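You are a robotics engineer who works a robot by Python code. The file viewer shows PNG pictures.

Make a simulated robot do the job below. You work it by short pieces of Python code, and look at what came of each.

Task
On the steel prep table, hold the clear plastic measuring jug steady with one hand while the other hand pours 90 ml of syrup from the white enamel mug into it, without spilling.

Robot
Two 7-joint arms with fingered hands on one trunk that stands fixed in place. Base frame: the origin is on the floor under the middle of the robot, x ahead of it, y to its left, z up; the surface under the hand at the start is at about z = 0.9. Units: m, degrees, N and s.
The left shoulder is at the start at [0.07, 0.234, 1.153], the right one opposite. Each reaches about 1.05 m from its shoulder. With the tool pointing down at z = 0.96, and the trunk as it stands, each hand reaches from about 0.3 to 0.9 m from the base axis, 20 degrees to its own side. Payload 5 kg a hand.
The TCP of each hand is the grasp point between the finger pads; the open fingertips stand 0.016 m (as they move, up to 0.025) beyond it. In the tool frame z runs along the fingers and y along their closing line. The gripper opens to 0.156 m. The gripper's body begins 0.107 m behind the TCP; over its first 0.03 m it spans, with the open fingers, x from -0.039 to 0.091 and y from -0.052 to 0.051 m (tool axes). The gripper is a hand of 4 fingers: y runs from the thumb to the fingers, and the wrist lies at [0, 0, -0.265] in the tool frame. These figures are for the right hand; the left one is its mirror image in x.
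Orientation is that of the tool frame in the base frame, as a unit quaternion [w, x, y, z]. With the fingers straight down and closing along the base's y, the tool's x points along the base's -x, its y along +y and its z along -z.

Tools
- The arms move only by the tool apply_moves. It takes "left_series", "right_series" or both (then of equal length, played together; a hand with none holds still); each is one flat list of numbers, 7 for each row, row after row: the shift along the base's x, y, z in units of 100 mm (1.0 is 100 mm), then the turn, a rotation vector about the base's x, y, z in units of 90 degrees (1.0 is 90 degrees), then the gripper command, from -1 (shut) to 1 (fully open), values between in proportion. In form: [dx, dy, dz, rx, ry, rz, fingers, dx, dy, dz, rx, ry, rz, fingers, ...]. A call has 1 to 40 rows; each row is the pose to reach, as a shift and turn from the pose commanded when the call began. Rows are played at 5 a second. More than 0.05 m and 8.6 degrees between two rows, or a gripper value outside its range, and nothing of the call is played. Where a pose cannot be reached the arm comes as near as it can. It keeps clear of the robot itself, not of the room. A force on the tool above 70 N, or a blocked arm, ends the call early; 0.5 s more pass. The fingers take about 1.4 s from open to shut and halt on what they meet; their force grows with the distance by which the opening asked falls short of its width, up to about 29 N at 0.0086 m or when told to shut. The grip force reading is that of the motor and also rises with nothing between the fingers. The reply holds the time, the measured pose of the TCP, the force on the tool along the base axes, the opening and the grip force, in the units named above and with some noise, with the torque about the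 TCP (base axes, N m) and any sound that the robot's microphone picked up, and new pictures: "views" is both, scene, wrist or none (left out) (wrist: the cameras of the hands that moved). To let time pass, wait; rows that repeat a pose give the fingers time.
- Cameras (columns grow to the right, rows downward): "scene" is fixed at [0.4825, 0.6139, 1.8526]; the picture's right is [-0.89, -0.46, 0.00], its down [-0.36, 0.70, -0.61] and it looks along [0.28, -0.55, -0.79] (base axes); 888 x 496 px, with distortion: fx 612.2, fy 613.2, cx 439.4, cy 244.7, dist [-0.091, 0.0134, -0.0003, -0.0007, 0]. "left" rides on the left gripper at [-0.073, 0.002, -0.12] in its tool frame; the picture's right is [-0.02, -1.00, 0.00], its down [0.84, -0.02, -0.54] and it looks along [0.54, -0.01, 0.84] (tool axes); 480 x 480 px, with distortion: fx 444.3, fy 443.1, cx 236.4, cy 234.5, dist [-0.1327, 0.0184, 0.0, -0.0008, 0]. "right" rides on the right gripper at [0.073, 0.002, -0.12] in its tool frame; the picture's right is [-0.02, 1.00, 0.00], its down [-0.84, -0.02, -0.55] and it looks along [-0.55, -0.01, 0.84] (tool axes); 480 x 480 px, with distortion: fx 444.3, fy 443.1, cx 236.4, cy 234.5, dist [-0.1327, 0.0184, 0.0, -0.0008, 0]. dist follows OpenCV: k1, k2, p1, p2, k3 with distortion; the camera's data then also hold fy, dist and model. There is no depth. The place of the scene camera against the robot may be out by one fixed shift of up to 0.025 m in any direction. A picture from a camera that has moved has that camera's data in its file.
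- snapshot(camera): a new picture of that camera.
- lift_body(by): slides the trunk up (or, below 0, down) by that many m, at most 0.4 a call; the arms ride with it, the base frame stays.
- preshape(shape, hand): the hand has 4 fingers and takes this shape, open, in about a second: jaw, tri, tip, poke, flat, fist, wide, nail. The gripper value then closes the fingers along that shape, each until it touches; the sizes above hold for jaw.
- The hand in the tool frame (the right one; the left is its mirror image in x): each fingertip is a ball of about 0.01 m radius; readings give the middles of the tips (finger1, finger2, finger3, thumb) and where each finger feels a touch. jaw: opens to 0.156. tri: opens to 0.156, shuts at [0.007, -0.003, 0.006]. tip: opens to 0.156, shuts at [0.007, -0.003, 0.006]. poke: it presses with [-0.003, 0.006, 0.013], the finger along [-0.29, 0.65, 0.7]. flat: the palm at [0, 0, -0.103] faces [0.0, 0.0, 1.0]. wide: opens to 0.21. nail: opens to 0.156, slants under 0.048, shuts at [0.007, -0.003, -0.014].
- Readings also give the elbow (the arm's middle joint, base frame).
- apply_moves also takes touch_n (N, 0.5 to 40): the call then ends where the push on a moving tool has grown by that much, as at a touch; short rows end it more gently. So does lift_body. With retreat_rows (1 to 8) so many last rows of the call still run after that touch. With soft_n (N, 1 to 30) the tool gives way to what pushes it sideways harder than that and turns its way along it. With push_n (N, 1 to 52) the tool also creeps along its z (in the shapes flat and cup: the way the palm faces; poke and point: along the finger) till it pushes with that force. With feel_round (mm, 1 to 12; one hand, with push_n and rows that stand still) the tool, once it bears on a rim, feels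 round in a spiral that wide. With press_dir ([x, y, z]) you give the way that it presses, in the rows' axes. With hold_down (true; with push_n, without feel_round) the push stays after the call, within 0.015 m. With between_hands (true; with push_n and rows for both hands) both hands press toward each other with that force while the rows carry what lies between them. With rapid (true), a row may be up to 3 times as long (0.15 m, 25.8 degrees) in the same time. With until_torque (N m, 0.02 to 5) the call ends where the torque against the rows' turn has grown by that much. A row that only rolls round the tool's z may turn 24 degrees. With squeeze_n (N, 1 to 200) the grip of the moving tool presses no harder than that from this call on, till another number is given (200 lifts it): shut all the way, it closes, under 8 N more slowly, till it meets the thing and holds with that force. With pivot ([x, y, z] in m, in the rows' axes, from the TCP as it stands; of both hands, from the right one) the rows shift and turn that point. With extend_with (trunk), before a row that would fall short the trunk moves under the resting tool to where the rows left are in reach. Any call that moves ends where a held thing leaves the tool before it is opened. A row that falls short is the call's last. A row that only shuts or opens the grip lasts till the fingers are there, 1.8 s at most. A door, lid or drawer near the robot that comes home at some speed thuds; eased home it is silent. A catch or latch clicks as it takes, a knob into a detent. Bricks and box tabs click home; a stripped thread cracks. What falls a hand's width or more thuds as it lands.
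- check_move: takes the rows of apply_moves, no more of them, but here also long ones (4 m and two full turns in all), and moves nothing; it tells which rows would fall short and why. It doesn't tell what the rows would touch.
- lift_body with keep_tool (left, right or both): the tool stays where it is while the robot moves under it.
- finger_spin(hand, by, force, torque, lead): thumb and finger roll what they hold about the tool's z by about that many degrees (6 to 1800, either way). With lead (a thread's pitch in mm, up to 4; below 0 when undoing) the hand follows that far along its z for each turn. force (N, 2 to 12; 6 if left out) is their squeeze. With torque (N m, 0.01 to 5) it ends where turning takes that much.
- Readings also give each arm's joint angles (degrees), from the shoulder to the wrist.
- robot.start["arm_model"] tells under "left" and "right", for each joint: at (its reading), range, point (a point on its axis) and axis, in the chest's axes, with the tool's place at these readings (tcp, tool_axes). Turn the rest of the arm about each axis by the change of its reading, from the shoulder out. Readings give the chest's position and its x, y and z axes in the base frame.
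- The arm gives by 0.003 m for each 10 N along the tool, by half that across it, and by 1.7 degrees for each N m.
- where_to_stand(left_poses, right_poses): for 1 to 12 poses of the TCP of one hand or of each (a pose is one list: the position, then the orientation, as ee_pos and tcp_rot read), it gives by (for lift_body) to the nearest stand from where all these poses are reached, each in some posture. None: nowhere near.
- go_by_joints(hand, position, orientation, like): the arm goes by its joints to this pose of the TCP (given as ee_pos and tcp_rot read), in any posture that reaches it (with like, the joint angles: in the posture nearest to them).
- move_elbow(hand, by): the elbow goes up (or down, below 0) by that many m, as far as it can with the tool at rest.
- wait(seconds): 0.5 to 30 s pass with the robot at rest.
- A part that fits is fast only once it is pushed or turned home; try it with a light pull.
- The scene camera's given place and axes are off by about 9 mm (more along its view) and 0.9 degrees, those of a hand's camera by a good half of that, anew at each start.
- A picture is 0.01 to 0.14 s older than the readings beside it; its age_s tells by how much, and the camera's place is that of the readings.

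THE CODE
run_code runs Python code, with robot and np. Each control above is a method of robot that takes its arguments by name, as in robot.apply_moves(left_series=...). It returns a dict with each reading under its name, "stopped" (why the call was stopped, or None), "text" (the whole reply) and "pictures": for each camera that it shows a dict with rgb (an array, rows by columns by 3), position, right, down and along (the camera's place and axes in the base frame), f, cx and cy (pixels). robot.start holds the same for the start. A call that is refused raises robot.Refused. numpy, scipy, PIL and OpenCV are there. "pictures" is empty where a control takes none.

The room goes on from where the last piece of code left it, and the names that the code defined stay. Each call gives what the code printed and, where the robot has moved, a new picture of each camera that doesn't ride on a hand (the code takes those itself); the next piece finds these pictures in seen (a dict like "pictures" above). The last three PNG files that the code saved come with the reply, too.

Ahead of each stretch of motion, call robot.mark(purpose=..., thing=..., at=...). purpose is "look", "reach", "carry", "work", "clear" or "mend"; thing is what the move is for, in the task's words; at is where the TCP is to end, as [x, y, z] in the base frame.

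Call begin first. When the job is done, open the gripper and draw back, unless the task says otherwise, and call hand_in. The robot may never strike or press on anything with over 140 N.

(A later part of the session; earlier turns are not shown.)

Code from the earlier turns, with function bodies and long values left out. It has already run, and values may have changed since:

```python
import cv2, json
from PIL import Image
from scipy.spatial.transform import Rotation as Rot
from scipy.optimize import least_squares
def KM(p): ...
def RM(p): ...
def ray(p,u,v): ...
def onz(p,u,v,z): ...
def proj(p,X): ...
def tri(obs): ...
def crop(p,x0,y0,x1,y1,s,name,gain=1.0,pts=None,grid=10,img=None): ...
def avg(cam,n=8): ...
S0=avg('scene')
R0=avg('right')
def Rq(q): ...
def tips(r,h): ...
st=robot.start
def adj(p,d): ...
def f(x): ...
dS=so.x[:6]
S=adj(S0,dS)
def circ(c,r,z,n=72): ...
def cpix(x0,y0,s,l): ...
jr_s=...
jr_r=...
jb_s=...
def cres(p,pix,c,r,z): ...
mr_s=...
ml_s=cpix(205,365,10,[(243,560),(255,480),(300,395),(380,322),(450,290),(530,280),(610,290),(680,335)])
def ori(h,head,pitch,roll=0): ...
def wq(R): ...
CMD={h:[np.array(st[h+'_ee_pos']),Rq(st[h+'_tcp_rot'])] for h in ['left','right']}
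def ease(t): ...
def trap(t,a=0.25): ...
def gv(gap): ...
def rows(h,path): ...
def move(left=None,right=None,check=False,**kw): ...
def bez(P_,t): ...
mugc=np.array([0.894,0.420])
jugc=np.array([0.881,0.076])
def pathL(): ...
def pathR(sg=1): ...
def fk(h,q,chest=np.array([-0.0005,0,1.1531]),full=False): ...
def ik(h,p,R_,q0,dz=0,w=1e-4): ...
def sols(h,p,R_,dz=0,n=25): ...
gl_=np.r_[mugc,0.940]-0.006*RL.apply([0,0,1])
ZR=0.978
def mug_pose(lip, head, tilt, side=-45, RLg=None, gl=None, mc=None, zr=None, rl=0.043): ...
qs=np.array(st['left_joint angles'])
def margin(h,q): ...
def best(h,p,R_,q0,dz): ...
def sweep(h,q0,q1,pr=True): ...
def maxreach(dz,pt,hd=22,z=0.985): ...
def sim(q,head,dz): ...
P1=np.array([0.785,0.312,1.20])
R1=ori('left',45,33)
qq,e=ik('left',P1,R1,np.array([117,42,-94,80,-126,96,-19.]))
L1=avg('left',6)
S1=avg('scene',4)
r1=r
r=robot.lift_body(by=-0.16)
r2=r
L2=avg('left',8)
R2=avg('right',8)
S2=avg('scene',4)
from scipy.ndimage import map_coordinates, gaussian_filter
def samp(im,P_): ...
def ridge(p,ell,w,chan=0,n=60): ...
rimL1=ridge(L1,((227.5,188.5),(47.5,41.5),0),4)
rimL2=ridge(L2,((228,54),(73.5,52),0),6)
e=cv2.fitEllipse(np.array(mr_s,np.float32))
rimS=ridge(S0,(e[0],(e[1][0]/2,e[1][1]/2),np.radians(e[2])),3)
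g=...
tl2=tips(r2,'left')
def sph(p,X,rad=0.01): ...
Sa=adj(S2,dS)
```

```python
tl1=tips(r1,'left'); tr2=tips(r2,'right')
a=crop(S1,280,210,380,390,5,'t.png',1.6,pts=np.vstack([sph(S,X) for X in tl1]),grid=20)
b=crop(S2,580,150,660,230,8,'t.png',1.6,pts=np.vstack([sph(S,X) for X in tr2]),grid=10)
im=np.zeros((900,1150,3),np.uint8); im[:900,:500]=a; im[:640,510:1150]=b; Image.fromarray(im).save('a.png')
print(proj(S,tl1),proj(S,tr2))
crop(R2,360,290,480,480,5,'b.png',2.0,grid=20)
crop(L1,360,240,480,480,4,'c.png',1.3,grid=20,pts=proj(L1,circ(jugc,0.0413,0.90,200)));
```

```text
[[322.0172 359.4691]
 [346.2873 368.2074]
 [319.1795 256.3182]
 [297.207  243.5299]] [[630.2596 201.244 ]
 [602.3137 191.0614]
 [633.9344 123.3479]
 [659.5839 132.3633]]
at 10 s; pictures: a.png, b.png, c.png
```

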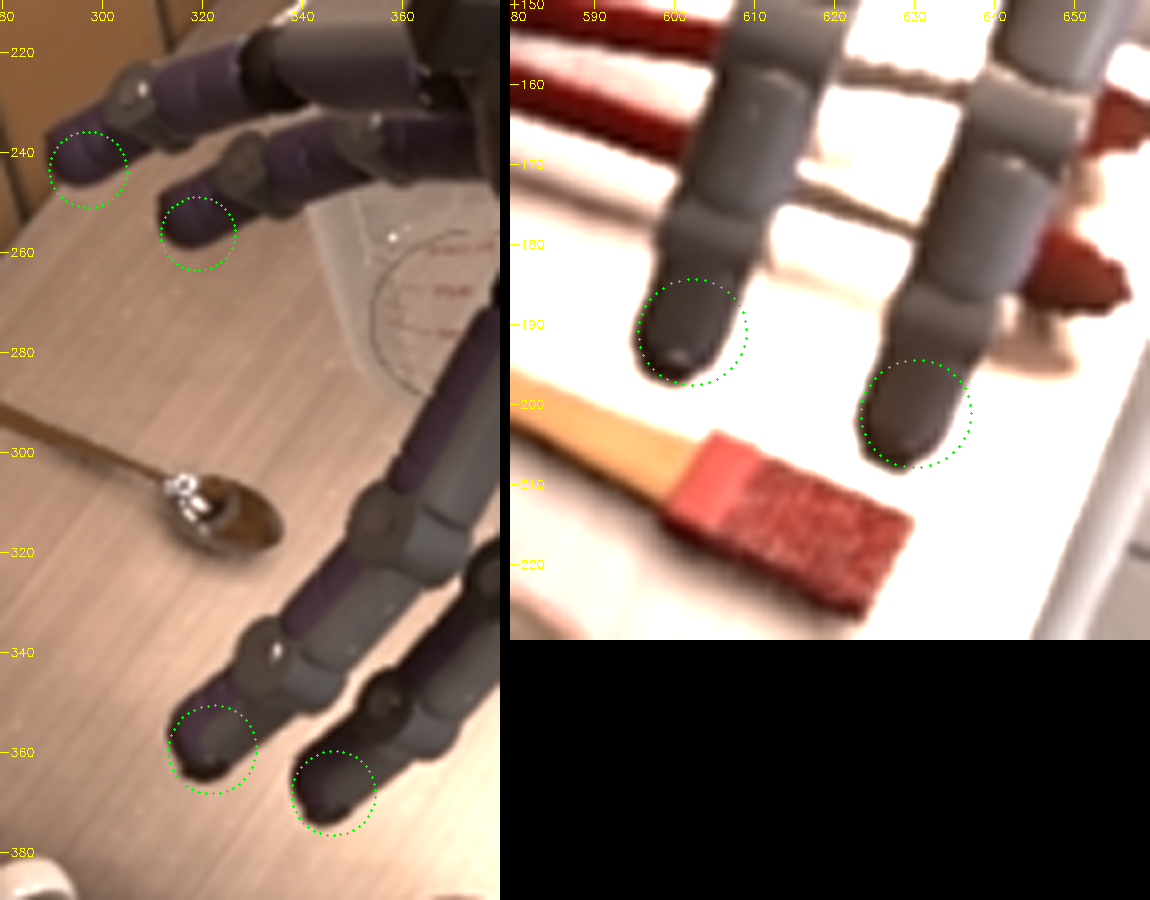

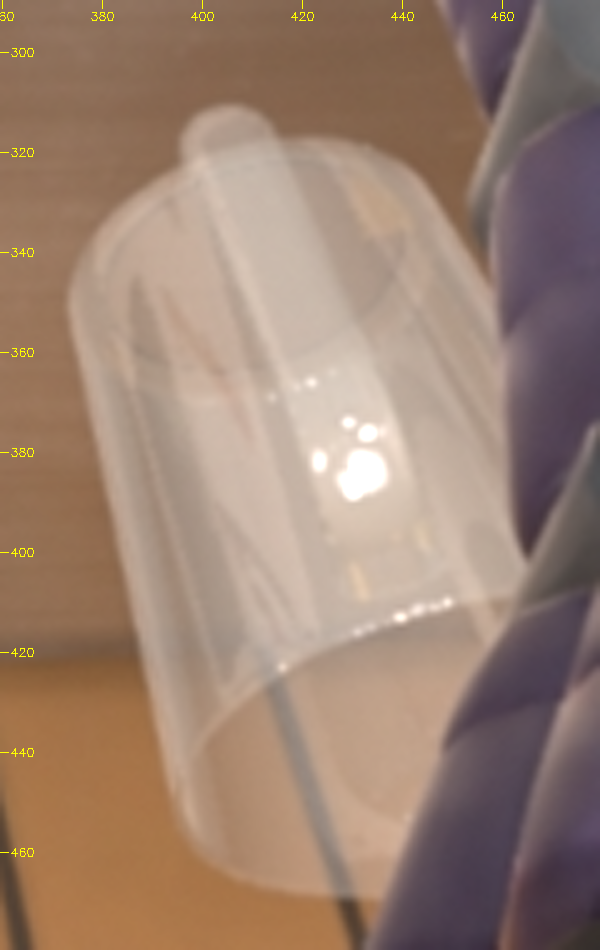

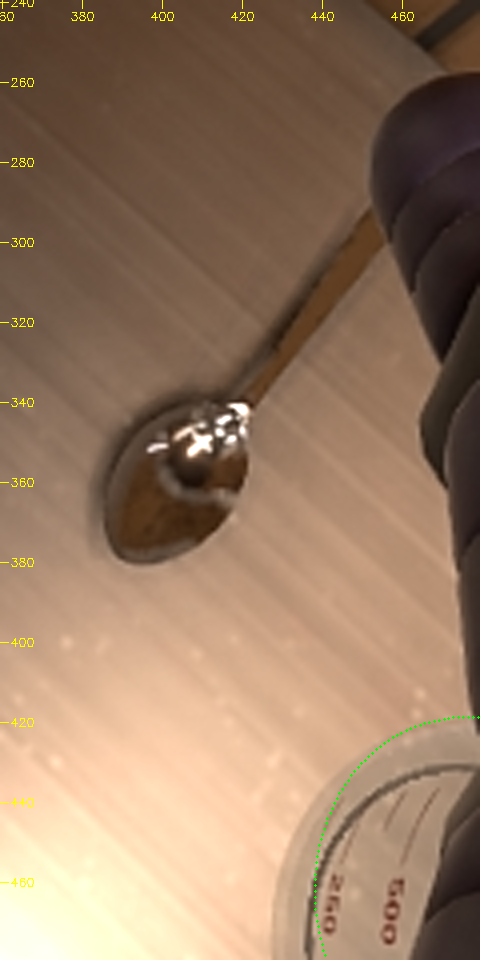

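```python
def hadj(p,d):
    # mount error in the camera's own axes
    M=RM(p).T; return adj(p,np.r_[M@d[:3],M@d[3:6]])
tobs=[(st,'left',0,(545.5,450.5)),(st,'left',1,(588,471)),(st,'right',0,(660.5,119)),(st,'right',1,(626.5,109)),
 (r1,'left',0,(320.2,358.3)),(r1,'left',1,(344.5,367)),(r1,'left',2,(318,252.5)),(r1,'left',3,(296,240)),
 (r2,'left',0,(337.8,410.8)),(r2,'left',1,(358.3,416.2)),(r2,'left',2,(333.2,314)),(r2,'left',3,(314.5,304.5)),
 (r2,'right',0,(628.7,202.2)),(r2,'right',1,(600.7,191.8))]
def vtip(r,h,i,o):
    t=np.array(r[h+'_fingertips'][i]); t=t+[0,np.sign(t[1])*o[0],o[1]]
    return np.array(r[h+'_ee_pos'])+Rq(r[h+'_tcp_rot']).apply(t)
PIC={'S':S0,'R0':R0,'R2':R2,'L1':L1,'L2':L2}
LM=[{'S':(395.3,169.3),'R0':(252.7,330.3),'R2':(255,416)},{'S':(540.7,180.4),'R0':(137,170),'R2':(108,231.7)},{'S':(490.5,222),'R0':(275.7,201.5),'R2':(286,275.5)},
 {'S':(507,142.5),'R0':(105,240),'R2':(72.7,312.5)},{'S':(436,117.5),'R0':(125,325),'R2':(102,402.5)},{'S':(335.7,317),'L1':(390,378.5)},{'S':(312.5,305),'L1':(420,341)}]
jr_r2=cpix(360,290,5,[(190,765),(230,710),(282,668),(357,632),(447,603),(200,848),(260,882),(350,897)])
jb_l1=cpix(360,240,4,[(310,930),(320,870),(345,825),(390,785),(450,767)])
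def cams(x):
    return {k:(adj(p,x[:6]) if k=='S' else hadj(p,x[6:12] if k[0]=='R' else x[12:18])) for k,p in PIC.items()}
def cres2(p,pix,c,r,z):
    pix=np.array(pix,float); n=cv2.undistortPointsIter(pix[:,None,:],KM(p),np.array(p['dist']),None,None,(3,50,1e-9))[:,0]
    d=np.c_[n,np.ones(len(n))]@RM(p); o=p['position']; X=o+d*((z-o[2])/d[:,2])[:,None]
    return np.linalg.norm(X[:,:2]-c,axis=1)-r
def f(x):
    C=cams(x); o=x[18:20]; m=x[20:24]; j=x[24:28]; jb=x[28:30]; X=x[30:].reshape(-1,3)
    r=[x[:3]/0.015,x[3:6]/np.radians(0.6),o/0.003]
    for k in (6,12): r+=[x[k:k+3]/[0.0025,0.0025,0.004],x[k+3:k+6]/np.radians(0.35)]
    r.append([(x[8]-x[14]-0.009)/0.003])
    for d,Y in zip(LM,X):
        for k,uv in d.items(): r.append((proj(C[k],Y)[0]-uv)/0.8)
    for rr,h,i,uv in tobs: r.append((proj(C['S'],vtip(rr,h,i,o))[0]-uv)/1.2)
    for k,px,s in [('S',rimS,0.0015),('L1',rimL1,0.001),('L2',rimL2,0.001)]: r.append(cres2(C[k],px,m[:2],m[2],m[3])/s)
    for k,px in [('S',jr_s),('R0',jr_r),('R2',jr_r2)]: r.append(cres2(C[k],px,j[:2],j[2],j[3])/0.0015)
    for k,px in [('S',jb_s),('L1',jb_l1)]: r.append(cres2(C[k],px,j[:2],jb[0],jb[1])/0.001)
    return np.concatenate(r)
X0=np.array([tri([(PIC[k],*uv) for k,uv in d.items()])[0] for d in LM])
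so=least_squares(f,np.r_[dS,np.zeros(14),0.888,0.419,0.0437,0.977,0.88,0.076,0.059,1.047,0.041,0.9,X0.ravel()],loss='soft_l1')
x=so.x; print(x[:6],x[6:12],x[12:18],x[18:20],'\nmug',x[20:24],'\njug',x[24:30]); print(x[30:].reshape(-1,3)); print(so.fun[:90].round(1))
sd=np.sqrt(np.diag(np.linalg.inv(so.jac.T@so.jac))); print(sd[20:30])
dS,dR,dL=x[:6].copy(),x[6:12].copy(),x[12:18].copy(); C=cams(x)
print('corner',tri([(C['S'],423,233),(C['R0'],390,284),(C['R2'],431,384)]))
print('low',tri([(C['S'],424,272),(C['R0'],371,240),(C['R2'],405,316)]))
```

```text
[-0.0074  0.0016 -0.004  -0.0032  0.0175  0.005 ] [-0.0078 -0.0035  0.0045  0.0094 -0.0119 -0.0032] [ 0.0018 -0.0073  0.0006 -0.0025 -0.0029 -0.0007] [0.0009 0.0005] 
mug [0.8885 0.4215 0.0438 0.9776] 
jug [0.8836 0.0658 0.0594 1.0287 0.0417 0.8786]
[[ 0.9579 -0.1455  0.9357]
 [ 0.6894 -0.3017  0.8946]
 [ 0.7243 -0.1126  0.9312]
 [ 0.7974 -0.3643  0.9047]
 [ 0.9782 -0.3666  0.9003]
 [ 0.8862  0.1946  0.9016]
 [ 0.9326  0.1972  0.9098]]
[-0.5  0.1 -0.3 -0.3  1.7  0.5  0.3  0.2 -3.1 -1.4  1.1  1.5 -1.9 -0.5  0.7 -2.9  0.1 -0.4 -0.5 -0.1 -1.7  0.2  0.3 -0.1  0.4 -0.  -0.1 -0.1 -0.3
  0.2  0.  -0.1 -0.2  0.5  1.1 -0.2  0.3 -0.   0.2 -0.2 -0.   0.6 -0.1 -0.5  0.   0.1  0.2 -0.1  0.3  0.1 -0.1 -0.1 -0.  -0.   0.   0.2  0.1  0.1
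 -0.1 -0.3 -0.1 -0.4 -0.3 -0.5  0.8  0.7  0.2  0.7 -0.2  0.5 -0.1 -0.3  0.8 -0.1  0.4  0.6  0.2 -0.1  0.1 -0.5 -0.5 -0.2 -0.2  0.1 -0.4  0.2 -0.4
 -3.2 -0.6 -0.5]
[0.002  0.002  0.0002 0.0033 0.0023 0.0029 0.0005 0.004  0.0005 0.0052]
corner (array([0.7988, 0.0297, 1.0155]), [array([-0.8, -1.2]), array([-0.4, -1.4]), array([ 1.3, -0.6])])
low (array([0.7985, 0.0332, 0.9106]), [array([-2.3, -3.8]), array([ 1.5, -2.2]), array([ 0.6, -3.9])])
at 10 s; pictures: none, as the robot has not moved
```

```python
for d in LM[:5]: print(tri([(R0,*d['R0']),(R2,*d['R2'])]), tri([(S,*d['S']),(R2,*d['R2'])]))
for d in LM[5:]: print(tri([(S,*d['S']),(L1,*d['L1'])]))
print(R0['position'],R2['position'],R0['along'],R2['along'],R0['right'],R2['right'])
print(L1['position'],L2['position'],L1['along'],L2['along'])
def hp(p):
    g=np.log(p['rgb'].mean(2)+5); return gaussian_filter(g,1.0)-gaussian_filter(g,6)
def topview(p,z,xr,yr,res=0.001):
    xs=np.arange(*xr,res);ys=np.arange(*yr,res);Xg,Yg=np.meshgrid(xs,ys,indexing='ij')
    uv=proj(p,np.c_[Xg.ravel(),Yg.ravel(),np.full(Xg.size,z)]); return samp(hp(p),uv).reshape(Xg.shape)
for nm,a,b,xr,yr in [('L',L1,L2,(0.79,0.90),(0.25,0.34)),('Ltray',L1,L2,(0.73,0.78),(0.28,0.42)),('R',R0,R2,(0.64,0.85),(-0.25,-0.16)),('R',R0,R2,(0.62,0.76),(-0.04,0.06)),('Rbrush',R0,R2,(0.52,0.70),(-0.31,-0.26))]:
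    zs=np.arange(0.85,0.94,0.002); cc=[np.corrcoef(topview(a,z,xr,yr).ravel(),topview(b,z,xr,yr).ravel())[0,1] for z in zs]
    print(nm,zs[np.argmax(cc)],max(cc))
```

```text
(array([ 0.9648, -0.1307,  0.9447]), [array([-0.6,  0. ]), array([ 0.7, -0. ])]) (array([ 0.9546, -0.1326,  0.9531]), [array([0.1, 0.7]), array([-0.6,  0.9])])
(array([ 0.6963, -0.2881,  0.8994]), [array([-0.7, -0.3]), array([0.9, 0.4])]) (array([ 0.6901, -0.2857,  0.9095]), [array([0.1, 0.3]), array([-0.3,  0.6])])
(array([ 0.7336, -0.0979,  0.9331]), [array([-0.7,  0.1]), array([ 0.8, -0.1])]) (array([ 0.725 , -0.1011,  0.9467]), [array([0.4, 0.8]), array([-0.7,  1.6])])
(array([ 0.8067, -0.3518,  0.9074]), [array([-0.5, -0.2]), array([0.5, 0.2])]) (array([ 0.796 , -0.3468,  0.9204]), [array([0.1, 0.7]), array([-0.7,  1. ])])
(array([ 0.9835, -0.3511,  0.9093]), [array([-0.7, -0.2]), array([0.8, 0.2])]) (array([ 0.9752, -0.35  ,  0.9168]), [array([0. , 0.8]), array([-0.9,  1.1])])
(array([0.8841, 0.1945, 0.9085]), [array([3.2, 0.5]), array([ 1.9, -5.9])])
(array([0.9356, 0.1935, 0.9056]), [array([3.2, 1.4]), array([ 3.3, -5.4])])
[ 0.442  -0.1424  1.4601] [ 0.4428 -0.1437  1.3   ] [ 0.546  -0.0146 -0.8377] [ 0.5444 -0.0136 -0.8388] [ 0.026   0.9997 -0.0004] [ 0.0247  0.9997 -0.0001]
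[0.7409 0.2709 1.3284] [0.7398 0.2693 1.1678] [ 0.2971  0.2761 -0.9141] [ 0.2972  0.2758 -0.9142]
L 0.892 0.5776722710268231
Ltray 0.882 0.8170125218532707
R 0.9380000000000001 0.6943517139479222
R 0.888 0.6748690484197893
Rbrush 0.906 0.8180382303761934
at 10 s; pictures: none, as the robot has not moved
```

```python
mugc=np.array([0.886,0.4195]); ZR=0.976; ZT=0.893
LH,LP=52,30; RL=ori('left',LH,LP)
gl_=np.r_[mugc,0.936]-0.006*RL.apply([0,0,1])
RH,RP=22,14; RR=ori('right',RH,RP); gr_=np.array([0.799,0.037,0.977]); preR=gr_-0.075*RR.apply([0,0,1])
def hand_sph(h,gap):
    s=1 if h=='right' else -1; out=[]; yt=gap/2+0.01
    for xx in (-0.022,0.022):
        for sy in (-1,1):
            for t in np.linspace(0,1,7):
                y=0.04+(yt-0.04)*t+0.018*np.sin(np.pi*t); out.append([xx,sy*y,-0.105+0.111*t,0.012 if t<0.9 else 0.01])
    for y in (-0.015,0.015): out.append([0,y,-0.135,0.043])
    out+=[[s*0.073,0,-0.125,0.024],[0,0,-0.185,0.04],[0,0,-0.225,0.05],[0,0,-0.265,0.062]]
    return np.array(out)
def world_sph(h,p,R_,gap):
    s=hand_sph(h,gap); return np.array(p)+R_.apply(s[:,:3]),s[:,3]
OBS={'ram':([0.728,-0.10],0.046,0.95),'red':([0.575,-0.137],0.046,0.95),'therm':([0.555,0.01],0.03,0.95),'jug':([0.882,0.073],0.06,1.047),'towel':([0.935,0.60],0.075,1.2),'table':([0.8,0],2,0.9)}
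def clear(h,path):
    res={}
    for p,R_,g in path:
        X,rad=world_sph(h,p,R_,(g+1)/2*0.156)
        for k,(c,r_,zt) in OBS.items():
            dr=np.maximum(np.linalg.norm(X[:,:2]-c,axis=1)-r_,0); dzz=np.maximum(X[:,2]-zt,0)
            res[k]=min(res.get(k,9),round(float((np.hypot(dr,dzz)-rad).min()),3))
    return res
N=34
pl=[];pr=[]
p0=CMD['left'][0]; q0=CMD['right'][0]
for i in range(1,N+1):
    t=trap(i/N,0.22); u=ease(i/N)
    pl.append((bez([p0,gl_-0.09*RL.apply([0,0,1]),gl_],u),ori('left',45+(LH-45)*min(1,1.5*u),33+(LP-33)*min(1,1.5*u)),1+(gv(0.135)-1)*u))
    pr.append((bez([q0,q0+[0.08,0.03,-0.03],preR-0.05*RR.apply([0,0,1])+[0,0,0.05],preR],t),ori('right',RH*t,90+(RP-90)*t,180*(1-t)),1+(gv(0.10)-1)*t))
ext=[(preR+(gr_-preR)*t,RR,-0.5) for t in (0.25,0.5,0.75,1.0,1.15)]
print(clear('left',pl),clear('right',pr+ext[:4]))
print(move(pl+[pl[-1]]*5,pr+ext,check=True)['text'])
print(min(np.min(np.linalg.norm(world_sph('left',a[0],a[1],0.156)[0][:,None]-world_sph('right',b[0],b[1],0.156)[0][None],axis=2)) for a,b in zip(pl,pr)))
```

```text
{'ram': 0.231, 'red': 0.276, 'therm': 0.193, 'jug': 0.091, 'towel': 0.076, 'table': 0.007} {'ram': 0.014, 'red': 0.035, 'therm': 0.037, 'jug': 0.014, 'towel': 0.464, 'table': 0.044}
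left (np.float64(0.0077), np.float64(0.5))
right (np.float64(0.0188), np.float64(8.12))
every row is in reach
left fingertips at the last pose, as now bent (base frame): [[0.823, 0.482, 0.955], [0.81, 0.465, 0.917], [0.949, 0.357, 0.917], [0.962, 0.374, 0.955]]
right fingertips at the last pose, as now bent (base frame): [[0.851, -0.036, 0.994], [0.841, -0.04, 0.952], [0.776, 0.121, 0.952], [0.786, 0.125, 0.994]]
0.1428019951622526
at 10 s; pictures: scene
```

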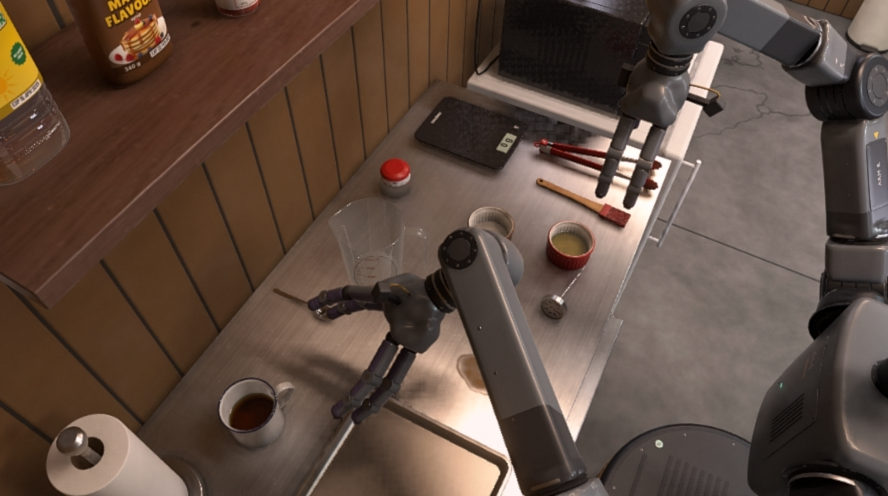

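```python
preR=gr_-0.075*RR.apply([0,0,1])+[0,0,0.010]; preL=gl_-0.04*RL.apply([0,0,1])
pl=[];pr=[]
for i in range(1,N+1):
    t=trap(i/N,0.22); u=ease(i/N)
    pl.append((bez([p0,gl_-0.11*RL.apply([0,0,1]),preL],u),ori('left',45+(LH-45)*min(1,1.5*u),33+(LP-33)*min(1,1.5*u)),1+(gv(0.135)-1)*u))
    pr.append((bez([q0,q0+[0.08,0.03,-0.02],preR-0.05*RR.apply([0,0,1])+[0,0,0.05],preR],t),ori('right',RH*t,90+(RP-90)*t,180*(1-t)),1+(gv(0.075)-1)*t))
print(clear('left',pl),clear('right',pr))
robot.mark(purpose='reach',thing='clear plastic measuring jug and white enamel mug',at=[float(x) for x in gr_])
r3=move(pl,pr); print(r3['text']); print(preL,preR)
L3=avg('left',8); R3=avg('right',8); S3=avg('scene',4)
crop(L3,0,0,480,480,2,'a.png',1.3,grid=40,pts=proj(L3,circ(mugc,0.0437,ZR)))
crop(R3,0,0,480,480,2,'b.png',1.5,grid=40,pts=np.vstack([proj(R3,circ(jugc,0.059,1.047)),proj(R3,circ(jugc,0.0413,0.90))]));
```

```text
{'ram': 0.225, 'red': 0.27, 'therm': 0.188, 'jug': 0.091, 'towel': 0.111, 'table': 0.027} {'ram': 0.025, 'red': 0.057, 'therm': 0.05, 'jug': 0.089, 'towel': 0.497, 'table': 0.072}
time_s: 16.8
left_ee_pos: [0.8622, 0.3879, 0.9585]
left_tcp_rot: [0.449, -0.379, 0.779, 0.22]
left_ft_force: [-0.3, 0.5, -0.7]
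left_wrist_torque: [0.0, 0.01, 0.01]
left_finger_gap: 0.1358
left_gripper_force: 0.0
left_shape: jaw
left_fingertips: [[-0.0224, 0.0764, 0.0058], [0.0219, 0.0774, 0.0064], [0.0221, -0.0767, 0.0066], [-0.0215, -0.0768, 0.0061]]
left_joint angles: [108.5, 37.7, -98.5, 68.0, -136.6, 87.3, -11.1]
left_elbow: [0.3537, 0.422, 1.081]
right_ee_pos: [0.7306, 0.0091, 1.0054]
right_tcp_rot: [-0.115, 0.775, 0.15, 0.603]
right_ft_force: [-1.2, -0.7, 0.1]
right_wrist_torque: [-0.02, 0.01, -0.01]
right_finger_gap: 0.0756
right_gripper_force: 0.0
right_shape: jaw
right_fingertips: [[0.0224, 0.047, 0.0057], [-0.022, 0.047, 0.0059], [-0.0223, -0.0475, 0.006], [0.022, -0.0473, 0.0063]]
right_joint angles: [-45.5, 139.4, 61.7, 112.9, -136.6, 39.4, -3.9]
right_elbow: [0.2869, -0.4378, 1.1837]
left joints allow a turn about the tool's z of: [170.0, -190.0]
right joints allow a turn about the tool's z of: [190.0, -180.0]
trunk travel left (down, up): [-0.379, 0.561]
chest position: [0.0003, 0.0001, 0.9917]
chest axes: [[1.0, 0.0, -0.0002], [0.0, 1.0, -0.0001], [0.0002, 0.0001, 1.0]]
[0.8615 0.3881 0.959 ] [0.7315 0.0097 1.0051]
at 17 s; pictures: scene, a.png, b.png
```

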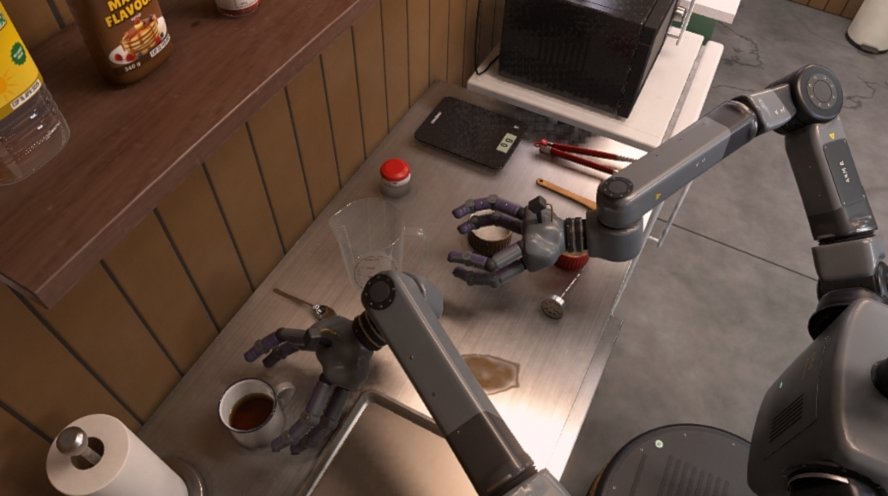

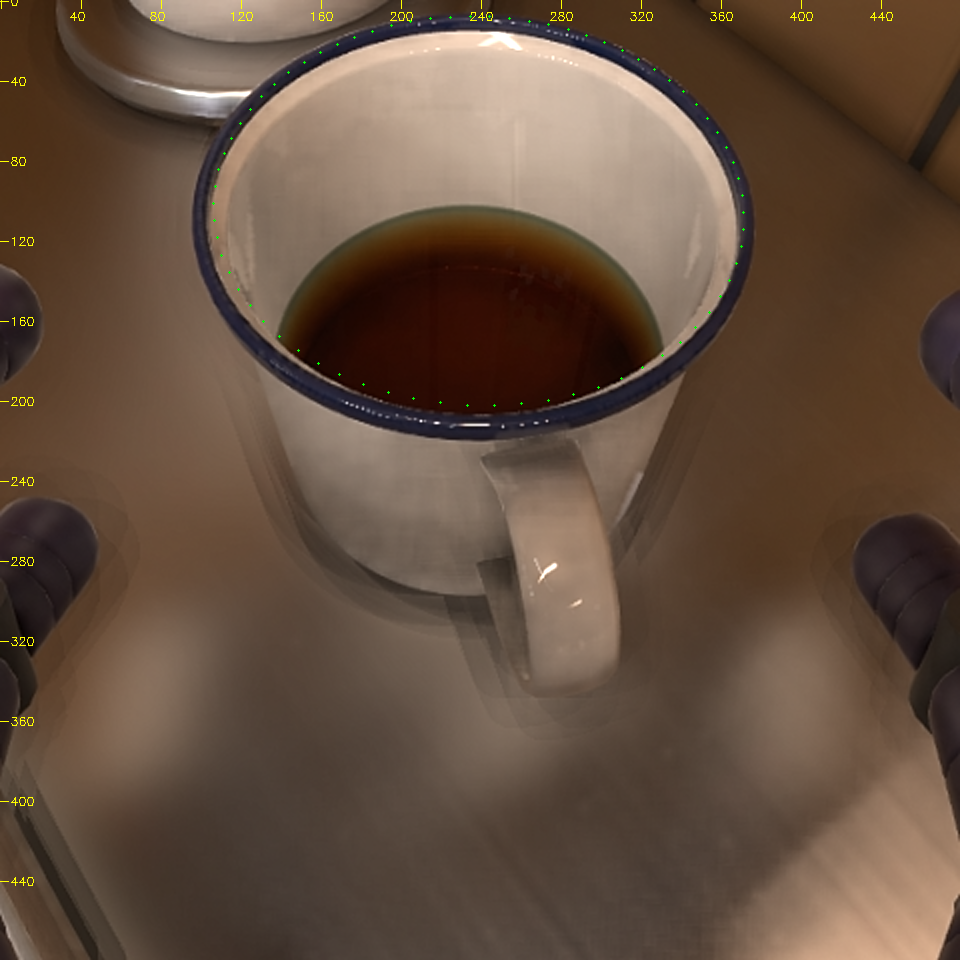

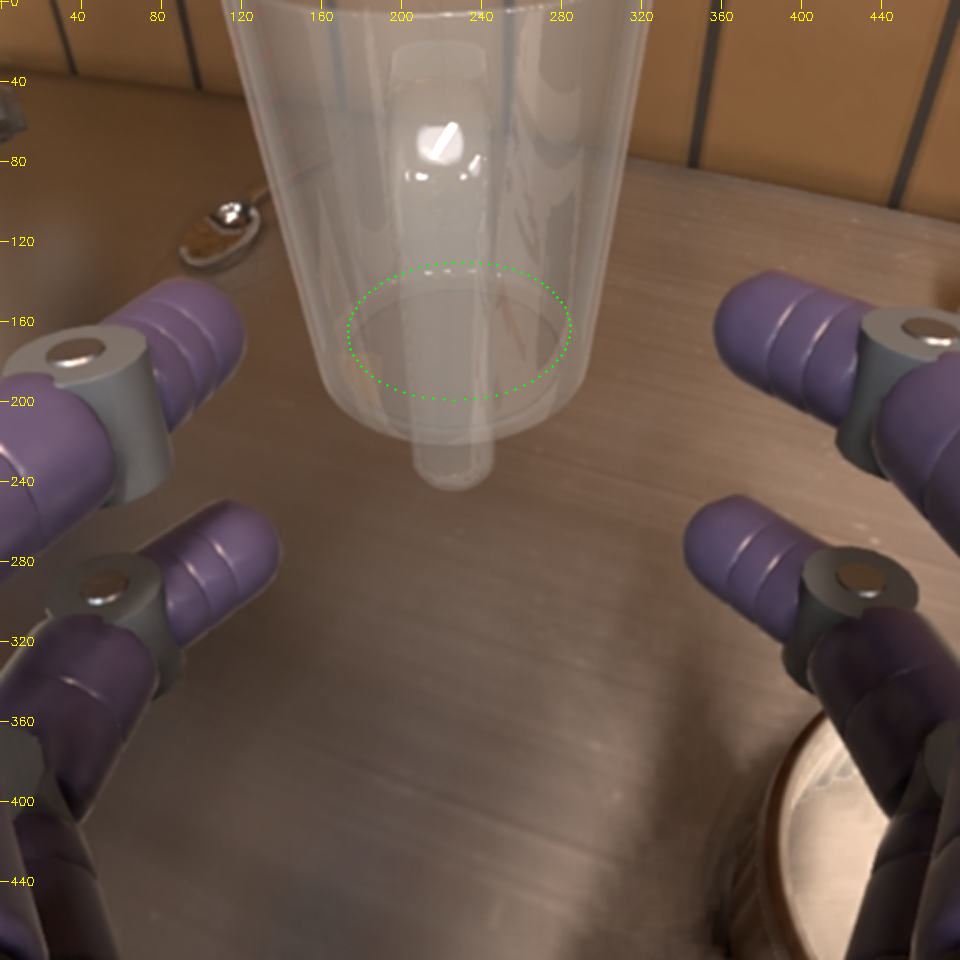

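```python
tr3=tips(r3,'right'); tl3=tips(r3,'left')
print(proj(R3,tr3),proj(L3,tl3))
crop(R3,0,100,480,340,3,'a.png',1.5,grid=20,pts=np.vstack([sph(R3,X,0.0088) for X in tr3]))
crop(L3,0,100,480,340,3,'b.png',2.0,grid=20,pts=np.vstack([sph(L3,X,0.0088) for X in tl3]))
g=R3['rgb'].mean(2); h=np.clip(128+8*(gaussian_filter(g,0.6)-gaussian_filter(g,8)),0,255)
crop(R3,110,0,330,260,4,'c.png',1,grid=20,img=np.dstack([h]*3));
```

```text
[[387.2817 142.7814]
 [368.1439 260.0837]
 [104.6088 265.7376]
 [ 79.7208 150.317 ]] [[ -1.452  144.591 ]
 [ 26.8723 257.2259]
 [442.7452 265.4306]
 [479.2327 158.3678]]
at 17 s; pictures: a.png, b.png, c.png
```

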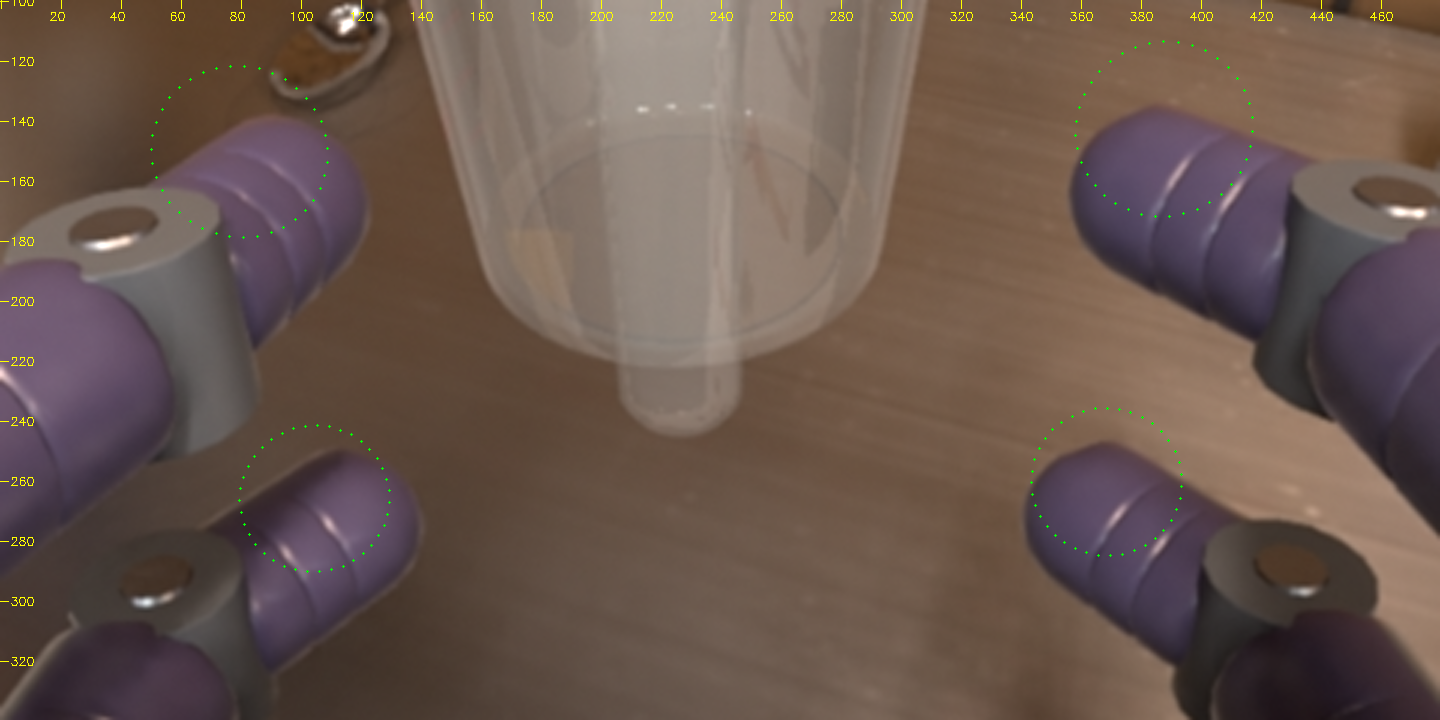

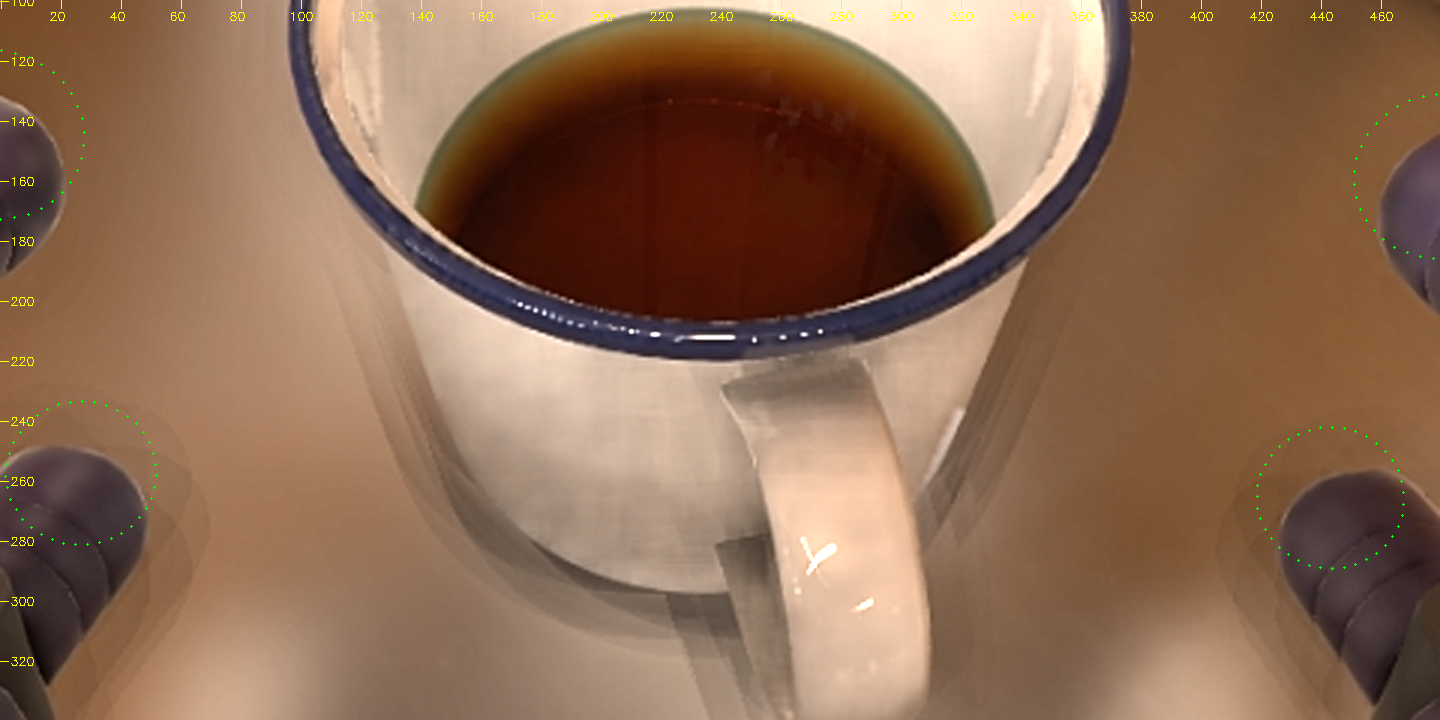

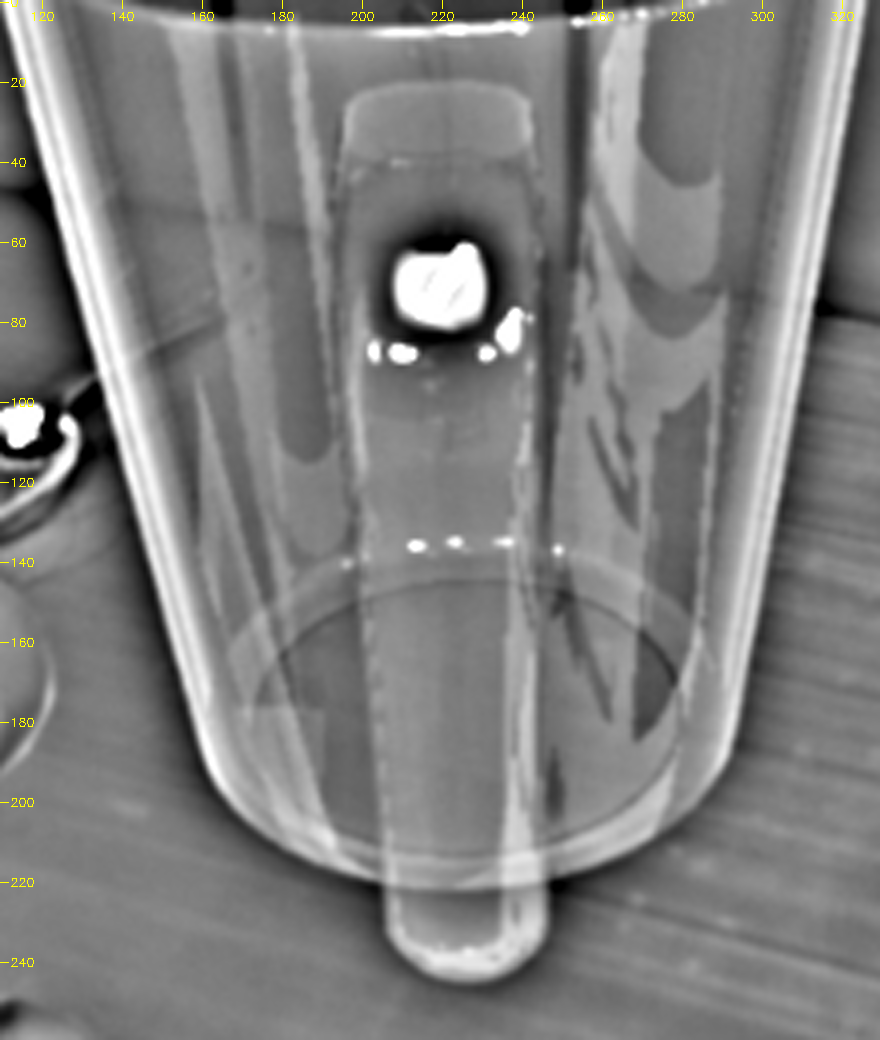

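```python
PIC.update({'R3':R3,'L3':L3})
rimL3=ridge(L3,((236.5,113.5),(136.5,101),0),7,n=40)
htobs=[('R3',r3,'right',[(385.5,164.5),(366.5,272),(115,275),(93,168.5)]),('L3',r3,'left',[(-8,160.5),(23.5,273),(452,282),(489,174)])]
jb_r3=cpix(110,0,4,[(256,705),(290,645),(350,604),(440,580),(540,585),(620,620),(672,675),(682,730),(640,800),(560,840),(460,855),(360,835)])
jr_r3=cpix(110,0,4,[(170,22),(270,30),(400,32),(520,27),(640,14),(720,0)])
LM[5]['R3']=(93,131); LM[6]['R3']=(126,101)
def f(x):
    C=cams(x); o=x[18:20]; m=x[20:24]; j=x[24:28]; jb=x[28:30]; X=x[30:].reshape(-1,3)
    r=[x[:3]/0.015,x[3:6]/np.radians(0.6),o/0.004]
    for k in (6,12): r+=[x[k:k+3]/[0.0025,0.0025,0.004],x[k+3:k+6]/np.radians(0.35)]
    for i,(d,Y) in enumerate(zip(LM,X)):
        for k,uv in d.items(): r.append((proj(C[k],Y)[0]-uv)/(1.0 if i<5 else 2.5))
    for rr,h,i,uv in tobs: r.append((proj(C['S'],vtip(rr,h,i,o))[0]-uv)/1.5)
    for k,rr,h,l in htobs:
        for i,uv in enumerate(l): r.append((proj(C[k],vtip(rr,h,i,o))[0]-uv)/2.5)
    for k,px,s in [('S',rimS,0.002),('L1',rimL1,0.002),('L2',rimL2,0.002),('L3',rimL3,0.001)]: r.append(cres2(C[k],px,m[:2],m[2],m[3])/s)
    for k,px in [('S',jr_s),('R0',jr_r),('R2',jr_r2),('R3',jr_r3)]: r.append(cres2(C[k],px,j[:2],j[2],j[3])/0.002)
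    for k,px in [('S',jb_s),('L1',jb_l1),('R3',jb_r3)]: r.append(cres2(C[k],px,j[:2],jb[0],jb[1])/0.0015)
    return np.concatenate(r)
so=least_squares(f,so.x,loss='soft_l1')
x=so.x; print(x[:6],x[6:12],x[12:18],x[18:20],'\nmug',x[20:24],'\njug',x[24:30]); print(x[30:].reshape(-1,3)); print(so.fun[:106].round(1))
sd=np.sqrt(np.diag(np.linalg.inv(so.jac.T@so.jac))); print(sd[20:30])
dS,dR,dL=x[:6].copy(),x[6:12].copy(),x[12:18].copy(); C=cams(x); XB=x.copy()
print('corner',tri([(C['S'],423,233),(C['R0'],390,284),(C['R2'],431,384),(C['R3'],219.5,80)]))
print('low',tri([(C['S'],423,275),(C['R0'],371,238),(C['R2'],404.5,313),(C['R3'],226,241)]))
```

```text
[-0.0068  0.0023 -0.0054 -0.0059  0.0201  0.0065] [-0.0011 -0.0032 -0.0115  0.0057 -0.0028 -0.0078] [ 0.0001 -0.0052  0.002   0.0003 -0.0043  0.0013] [ 0.0011 -0.0007] 
mug [0.8855 0.4211 0.0438 0.9781] 
jug [0.8735 0.0775 0.0589 1.0458 0.0407 0.9006]
[[ 0.9486 -0.1319  0.9531]
 [ 0.6853 -0.2909  0.9068]
 [ 0.7186 -0.101   0.9443]
 [ 0.7928 -0.3521  0.9184]
 [ 0.9701 -0.3513  0.9173]
 [ 0.8786  0.1994  0.9121]
 [ 0.9285  0.1993  0.9122]]
[-0.5  0.2 -0.4 -0.6  1.9  0.6  0.3 -0.2 -0.4 -1.3 -2.9  0.9 -0.5 -1.3  0.  -2.1  0.5  0.  -0.7  0.2 -0.1 -0.1 -0.3 -0.2  0.3  0.1  0.2  0.2 -0.4
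  0.   0.2  0.1  0.6  2.  -0.6  0.3  0.2  0.3 -0.2 -0.2  0.1 -0.3 -0.1  0.1 -0.1 -0.4 -0.3 -0.3  0.3  0.   0.1  0.2 -0.7  0.2  0.6 -0.5  0.1  0.4
  0.   0.   0.1 -0.1 -0.7 -0.1 -0.7 -0.1 -0.2  0.6  0.7 -0.   0.5 -0.7  0.3 -0.5 -0.3 -0.1 -0.1 -0.5  0.1 -0.2 -0.4 -0.1 -0.7 -0.9 -0.4 -0.7 -0.
 -0.3  0.1 -0.3 -0.3 -0.2 -0.  -0.3 -0.4 -0.1 -0.1  0.   0.1  0.3 -0.3  0.1 -0.6 -0.4 -0.   0.1]
[0.001  0.001  0.0003 0.0012 0.0015 0.0007 0.0004 0.0011 0.0004 0.0015]
corner (array([0.7911, 0.0413, 1.0296]), [array([-0.7, -0.1]), array([-1.4, -1.9]), array([ 0.6, -1.3]), array([ 0.6, -7.3])])
low (array([0.7919, 0.0459, 0.9212]), [array([-2.2, -3.8]), array([ 0.5, -1.4]), array([ 0.1, -2.8]), array([-4.4,  2.2])])
at 17 s; pictures: none, as the robot has not moved
```

```python
jugc=x[24:26].copy(); mugc=x[20:22].copy(); ZR=x[23]; RM_=x[22]
Sx=dict(S0); Sx['rgb']=(S0['rgb']*2+S2['rgb']+S3['rgb'])/4
g=Sx['rgb'].mean(2); h=np.clip(128+14*(gaussian_filter(g,0.5)-gaussian_filter(g,5)),0,255)
# handle heading from the right camera: centre line of the bar
def on_cyl(p,u,v,c,rad,near=True):
    d=ray(p,u,v);o=p['position'];a=d[:2]@d[:2];b=2*d[:2]@(o[:2]-c);cc=(o[:2]-c)@(o[:2]-c)-rad**2
    t=(-b+(-1 if near else 1)*np.sqrt(b*b-4*a*cc))/(2*a); return o+t*d
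for (ua,ub,v) in [(193.5,246,80),(199,246,140),(203,246,180),(206,246.3,225)]:
    A=on_cyl(C['R3'],ua,v,jugc,0.089);B=on_cyl(C['R3'],ub,v,jugc,0.089);M=(A+B)/2
    print(M,np.linalg.norm(A-B),np.degrees(np.arctan2(*(jugc-M[:2])[::-1])))
HH=23.0; uh=np.array([np.cos(np.radians(HH)),np.sin(np.radians(HH)),0])
gp=np.array([np.r_[jugc,z]-rad*uh for rad in (0.08,0.09,0.10) for z in np.arange(0.92,1.05,0.01)])
crop(S0,390,210,450,300,11,'a.png',1,img=np.dstack([h]*3),pts=proj(C['S'],gp))
# syrup edge in the mug
def edge_pts(p,ell,w,ts,chan=2):
    (cx,cy),(a,b)=ell; im=gaussian_filter(p['rgb'][...,chan].astype(float),0.5); out=[]
    for t in np.radians(ts):
        q=np.array([cx+a*np.cos(t),cy-b*np.sin(t)]); nn=np.array([np.cos(t)/a,-np.sin(t)/b]); nn/=np.linalg.norm(nn)
        s=np.arange(-w,w,0.1); P_=q+s[:,None]*nn; v=np.log(samp(im,P_)+3); i=np.argmax(gaussian_filter(np.gradient(v),4)); out.append(P_[i])
    return np.array(out)
lq3=edge_pts(L3,((235,190),(100,88)),5,np.arange(18,162,6),0)
g=least_squares(lambda y:cres2(C['L3'],lq3,mugc,y[0],y[1]),[0.04,0.94],loss='soft_l1',f_scale=2e-4);print('liq L3',g.x,g.fun.std())
g=least_squares(lambda y:cres2(C['S'],ml_s,mugc,y[0],y[1]),[0.04,0.94]);print('liq S',g.x,g.fun.std())
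crop(L3,80,0,400,320,3,'b.png',1.6,grid=20,pts=lq3);
```

```text
[0.7925 0.0423 1.0254] 0.022220466507040498 23.520819543369427
[0.7925 0.0423 0.9946] 0.02207774806464195 23.490384132419358
[0.7925 0.0423 0.9701] 0.021849617657799456 23.5151622903876
[0.7924 0.0426 0.9373] 0.022615510408272622 23.321901340035794
liq L3 [0.0398 0.9333] 0.00024397052113587814
liq S [0.0398 0.9309] 0.0012467241967457335
at 17 s; pictures: a.png, b.png
```

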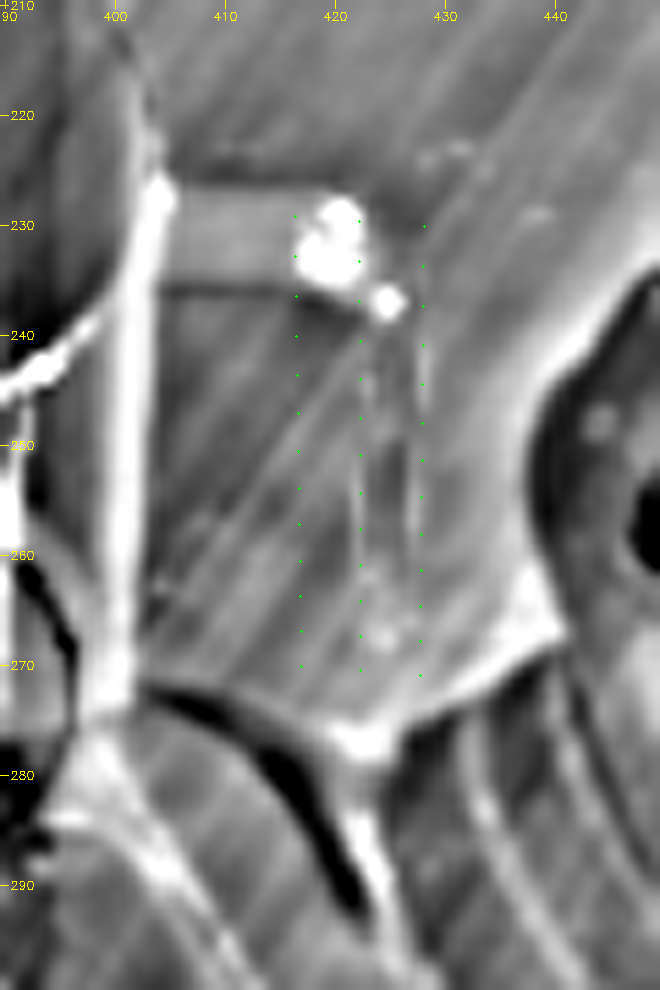

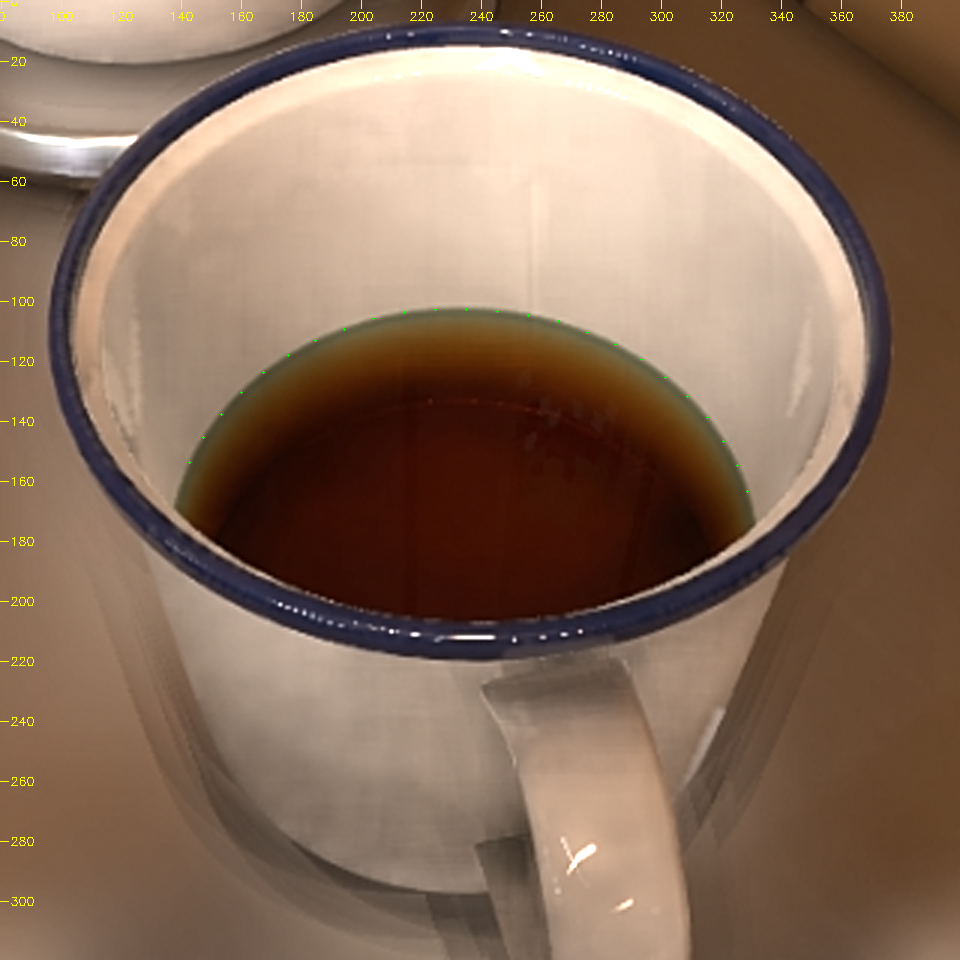

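```python
def seg(h,p1,R1,g0,g1,n,via=None):
    p0,R0_=CMD[h]; rv=(R1*R0_.inv()).as_rotvec(); out=[]
    for i in range(1,n+1):
        t=ease(i/n); out.append((bez([p0]+(via or [])+[p1],t),Rot.from_rotvec(rv*t)*R0_,g0+(g1-g0)*t))
    return out
RH,RP=23.5,11; RR=ori('right',RH,RP); uh=np.array([np.cos(np.radians(RH)),np.sin(np.radians(RH)),0])
gr_=np.r_[jugc,0.985]-0.094*uh-0.006*RR.apply([0,0,1])
gl_=np.r_[mugc,0.938]-0.006*RL.apply([0,0,1])
pl=seg('left',gl_,RL,gv(0.135),gv(0.105),9); pr=seg('right',gr_,RR,gv(0.075),gv(0.042),9)
print(gl_,gr_,clear('right',pr),clear('left',pl))
ck=move(pl,pr,check=True); print(ck['text'])
if 'every row' in ck['text']:
    r4=move(pl,pr); print(r4['text'])
    L4=hadj(avg('left',6),dL); R4=hadj(avg('right',6),dR)
    crop(L4,0,0,480,480,2,'a.png',1.4,grid=40,pts=proj(L4,circ(mugc,RM_,ZR)))
    bar=np.array([np.r_[jugc,z]-0.0945*uh+s*0.011*np.array([-uh[1],uh[0],0]) for s in (-1,1) for z in np.arange(0.93,1.03,0.005)])
    crop(R4,0,0,480,480,2,'b.png',1.5,grid=40,pts=np.vstack([proj(R4,bar),proj(R4,circ(jugc,0.0407,0.9006))]))
```

```text
[0.8823 0.417  0.941 ] [0.7819 0.0377 0.9861] {'ram': 0.02, 'red': 0.03, 'therm': 0.037, 'jug': 0.029, 'towel': 0.467, 'table': 0.053} {'ram': 0.236, 'red': 0.296, 'therm': 0.206, 'jug': 0.094, 'towel': 0.076, 'table': 0.009}
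left (np.float64(0.0066), 0)
right (np.float64(0.0101), np.float64(0.56))
every row is in reach
left fingertips at the last pose, as now bent (base frame): [[0.832, 0.477, 0.957], [0.818, 0.46, 0.919], [0.94, 0.366, 0.918], [0.953, 0.382, 0.957]]
right fingertips at the last pose, as now bent (base frame): [[0.809, -0.002, 1.007], [0.801, -0.005, 0.964], [0.763, 0.082, 0.964], [0.772, 0.084, 1.007]]
time_s: 19.0
left_ee_pos: [0.8823, 0.4174, 0.9409]
left_tcp_rot: [0.449, -0.379, 0.779, 0.22]
left_ft_force: [-0.3, -1.3, 0.2]
left_wrist_torque: [0.05, 0.02, -0.01]
left_finger_gap: 0.1035
left_gripper_force: 0.1
left_shape: jaw
left_fingertips: [[-0.0215, 0.0616, 0.0059], [0.0219, 0.0625, 0.0064], [0.0229, -0.0626, 0.0066], [-0.0225, -0.0625, 0.0072]]
left_joint angles: [106.4, 37.5, -98.7, 63.1, -137.3, 82.8, -12.7]
left_elbow: [0.3587, 0.4228, 1.0719]
right_ee_pos: [0.7822, 0.0375, 0.9858]
right_tcp_rot: [-0.131, 0.757, 0.156, 0.621]
right_ft_force: [0.6, 0.8, 0.4]
right_wrist_torque: [0.0, -0.01, 0.03]
right_finger_gap: 0.0411
right_gripper_force: 0.1
right_shape: jaw
right_fingertips: [[0.0219, 0.0309, 0.0063], [-0.0215, 0.0298, 0.0056], [-0.0223, -0.0302, 0.0062], [0.0224, -0.0302, 0.0056]]
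right_joint angles: [-53.3, 145.1, 63.6, 104.9, -146.7, 36.3, 1.9]
right_elbow: [0.321, -0.4109, 1.1657]
left joints allow a turn about the tool's z of: [160.0, -190.0]
right joints allow a turn about the tool's z of: [180.0, -170.0]
trunk travel left (down, up): [-0.379, 0.561]
chest position: [0.0002, 0.0002, 0.9917]
chest axes: [[1.0, 0.0, -0.0001], [0.0, 1.0, -0.0002], [0.0001, 0.0002, 1.0]]
at 19 s; pictures: scene, a.png, b.png
```

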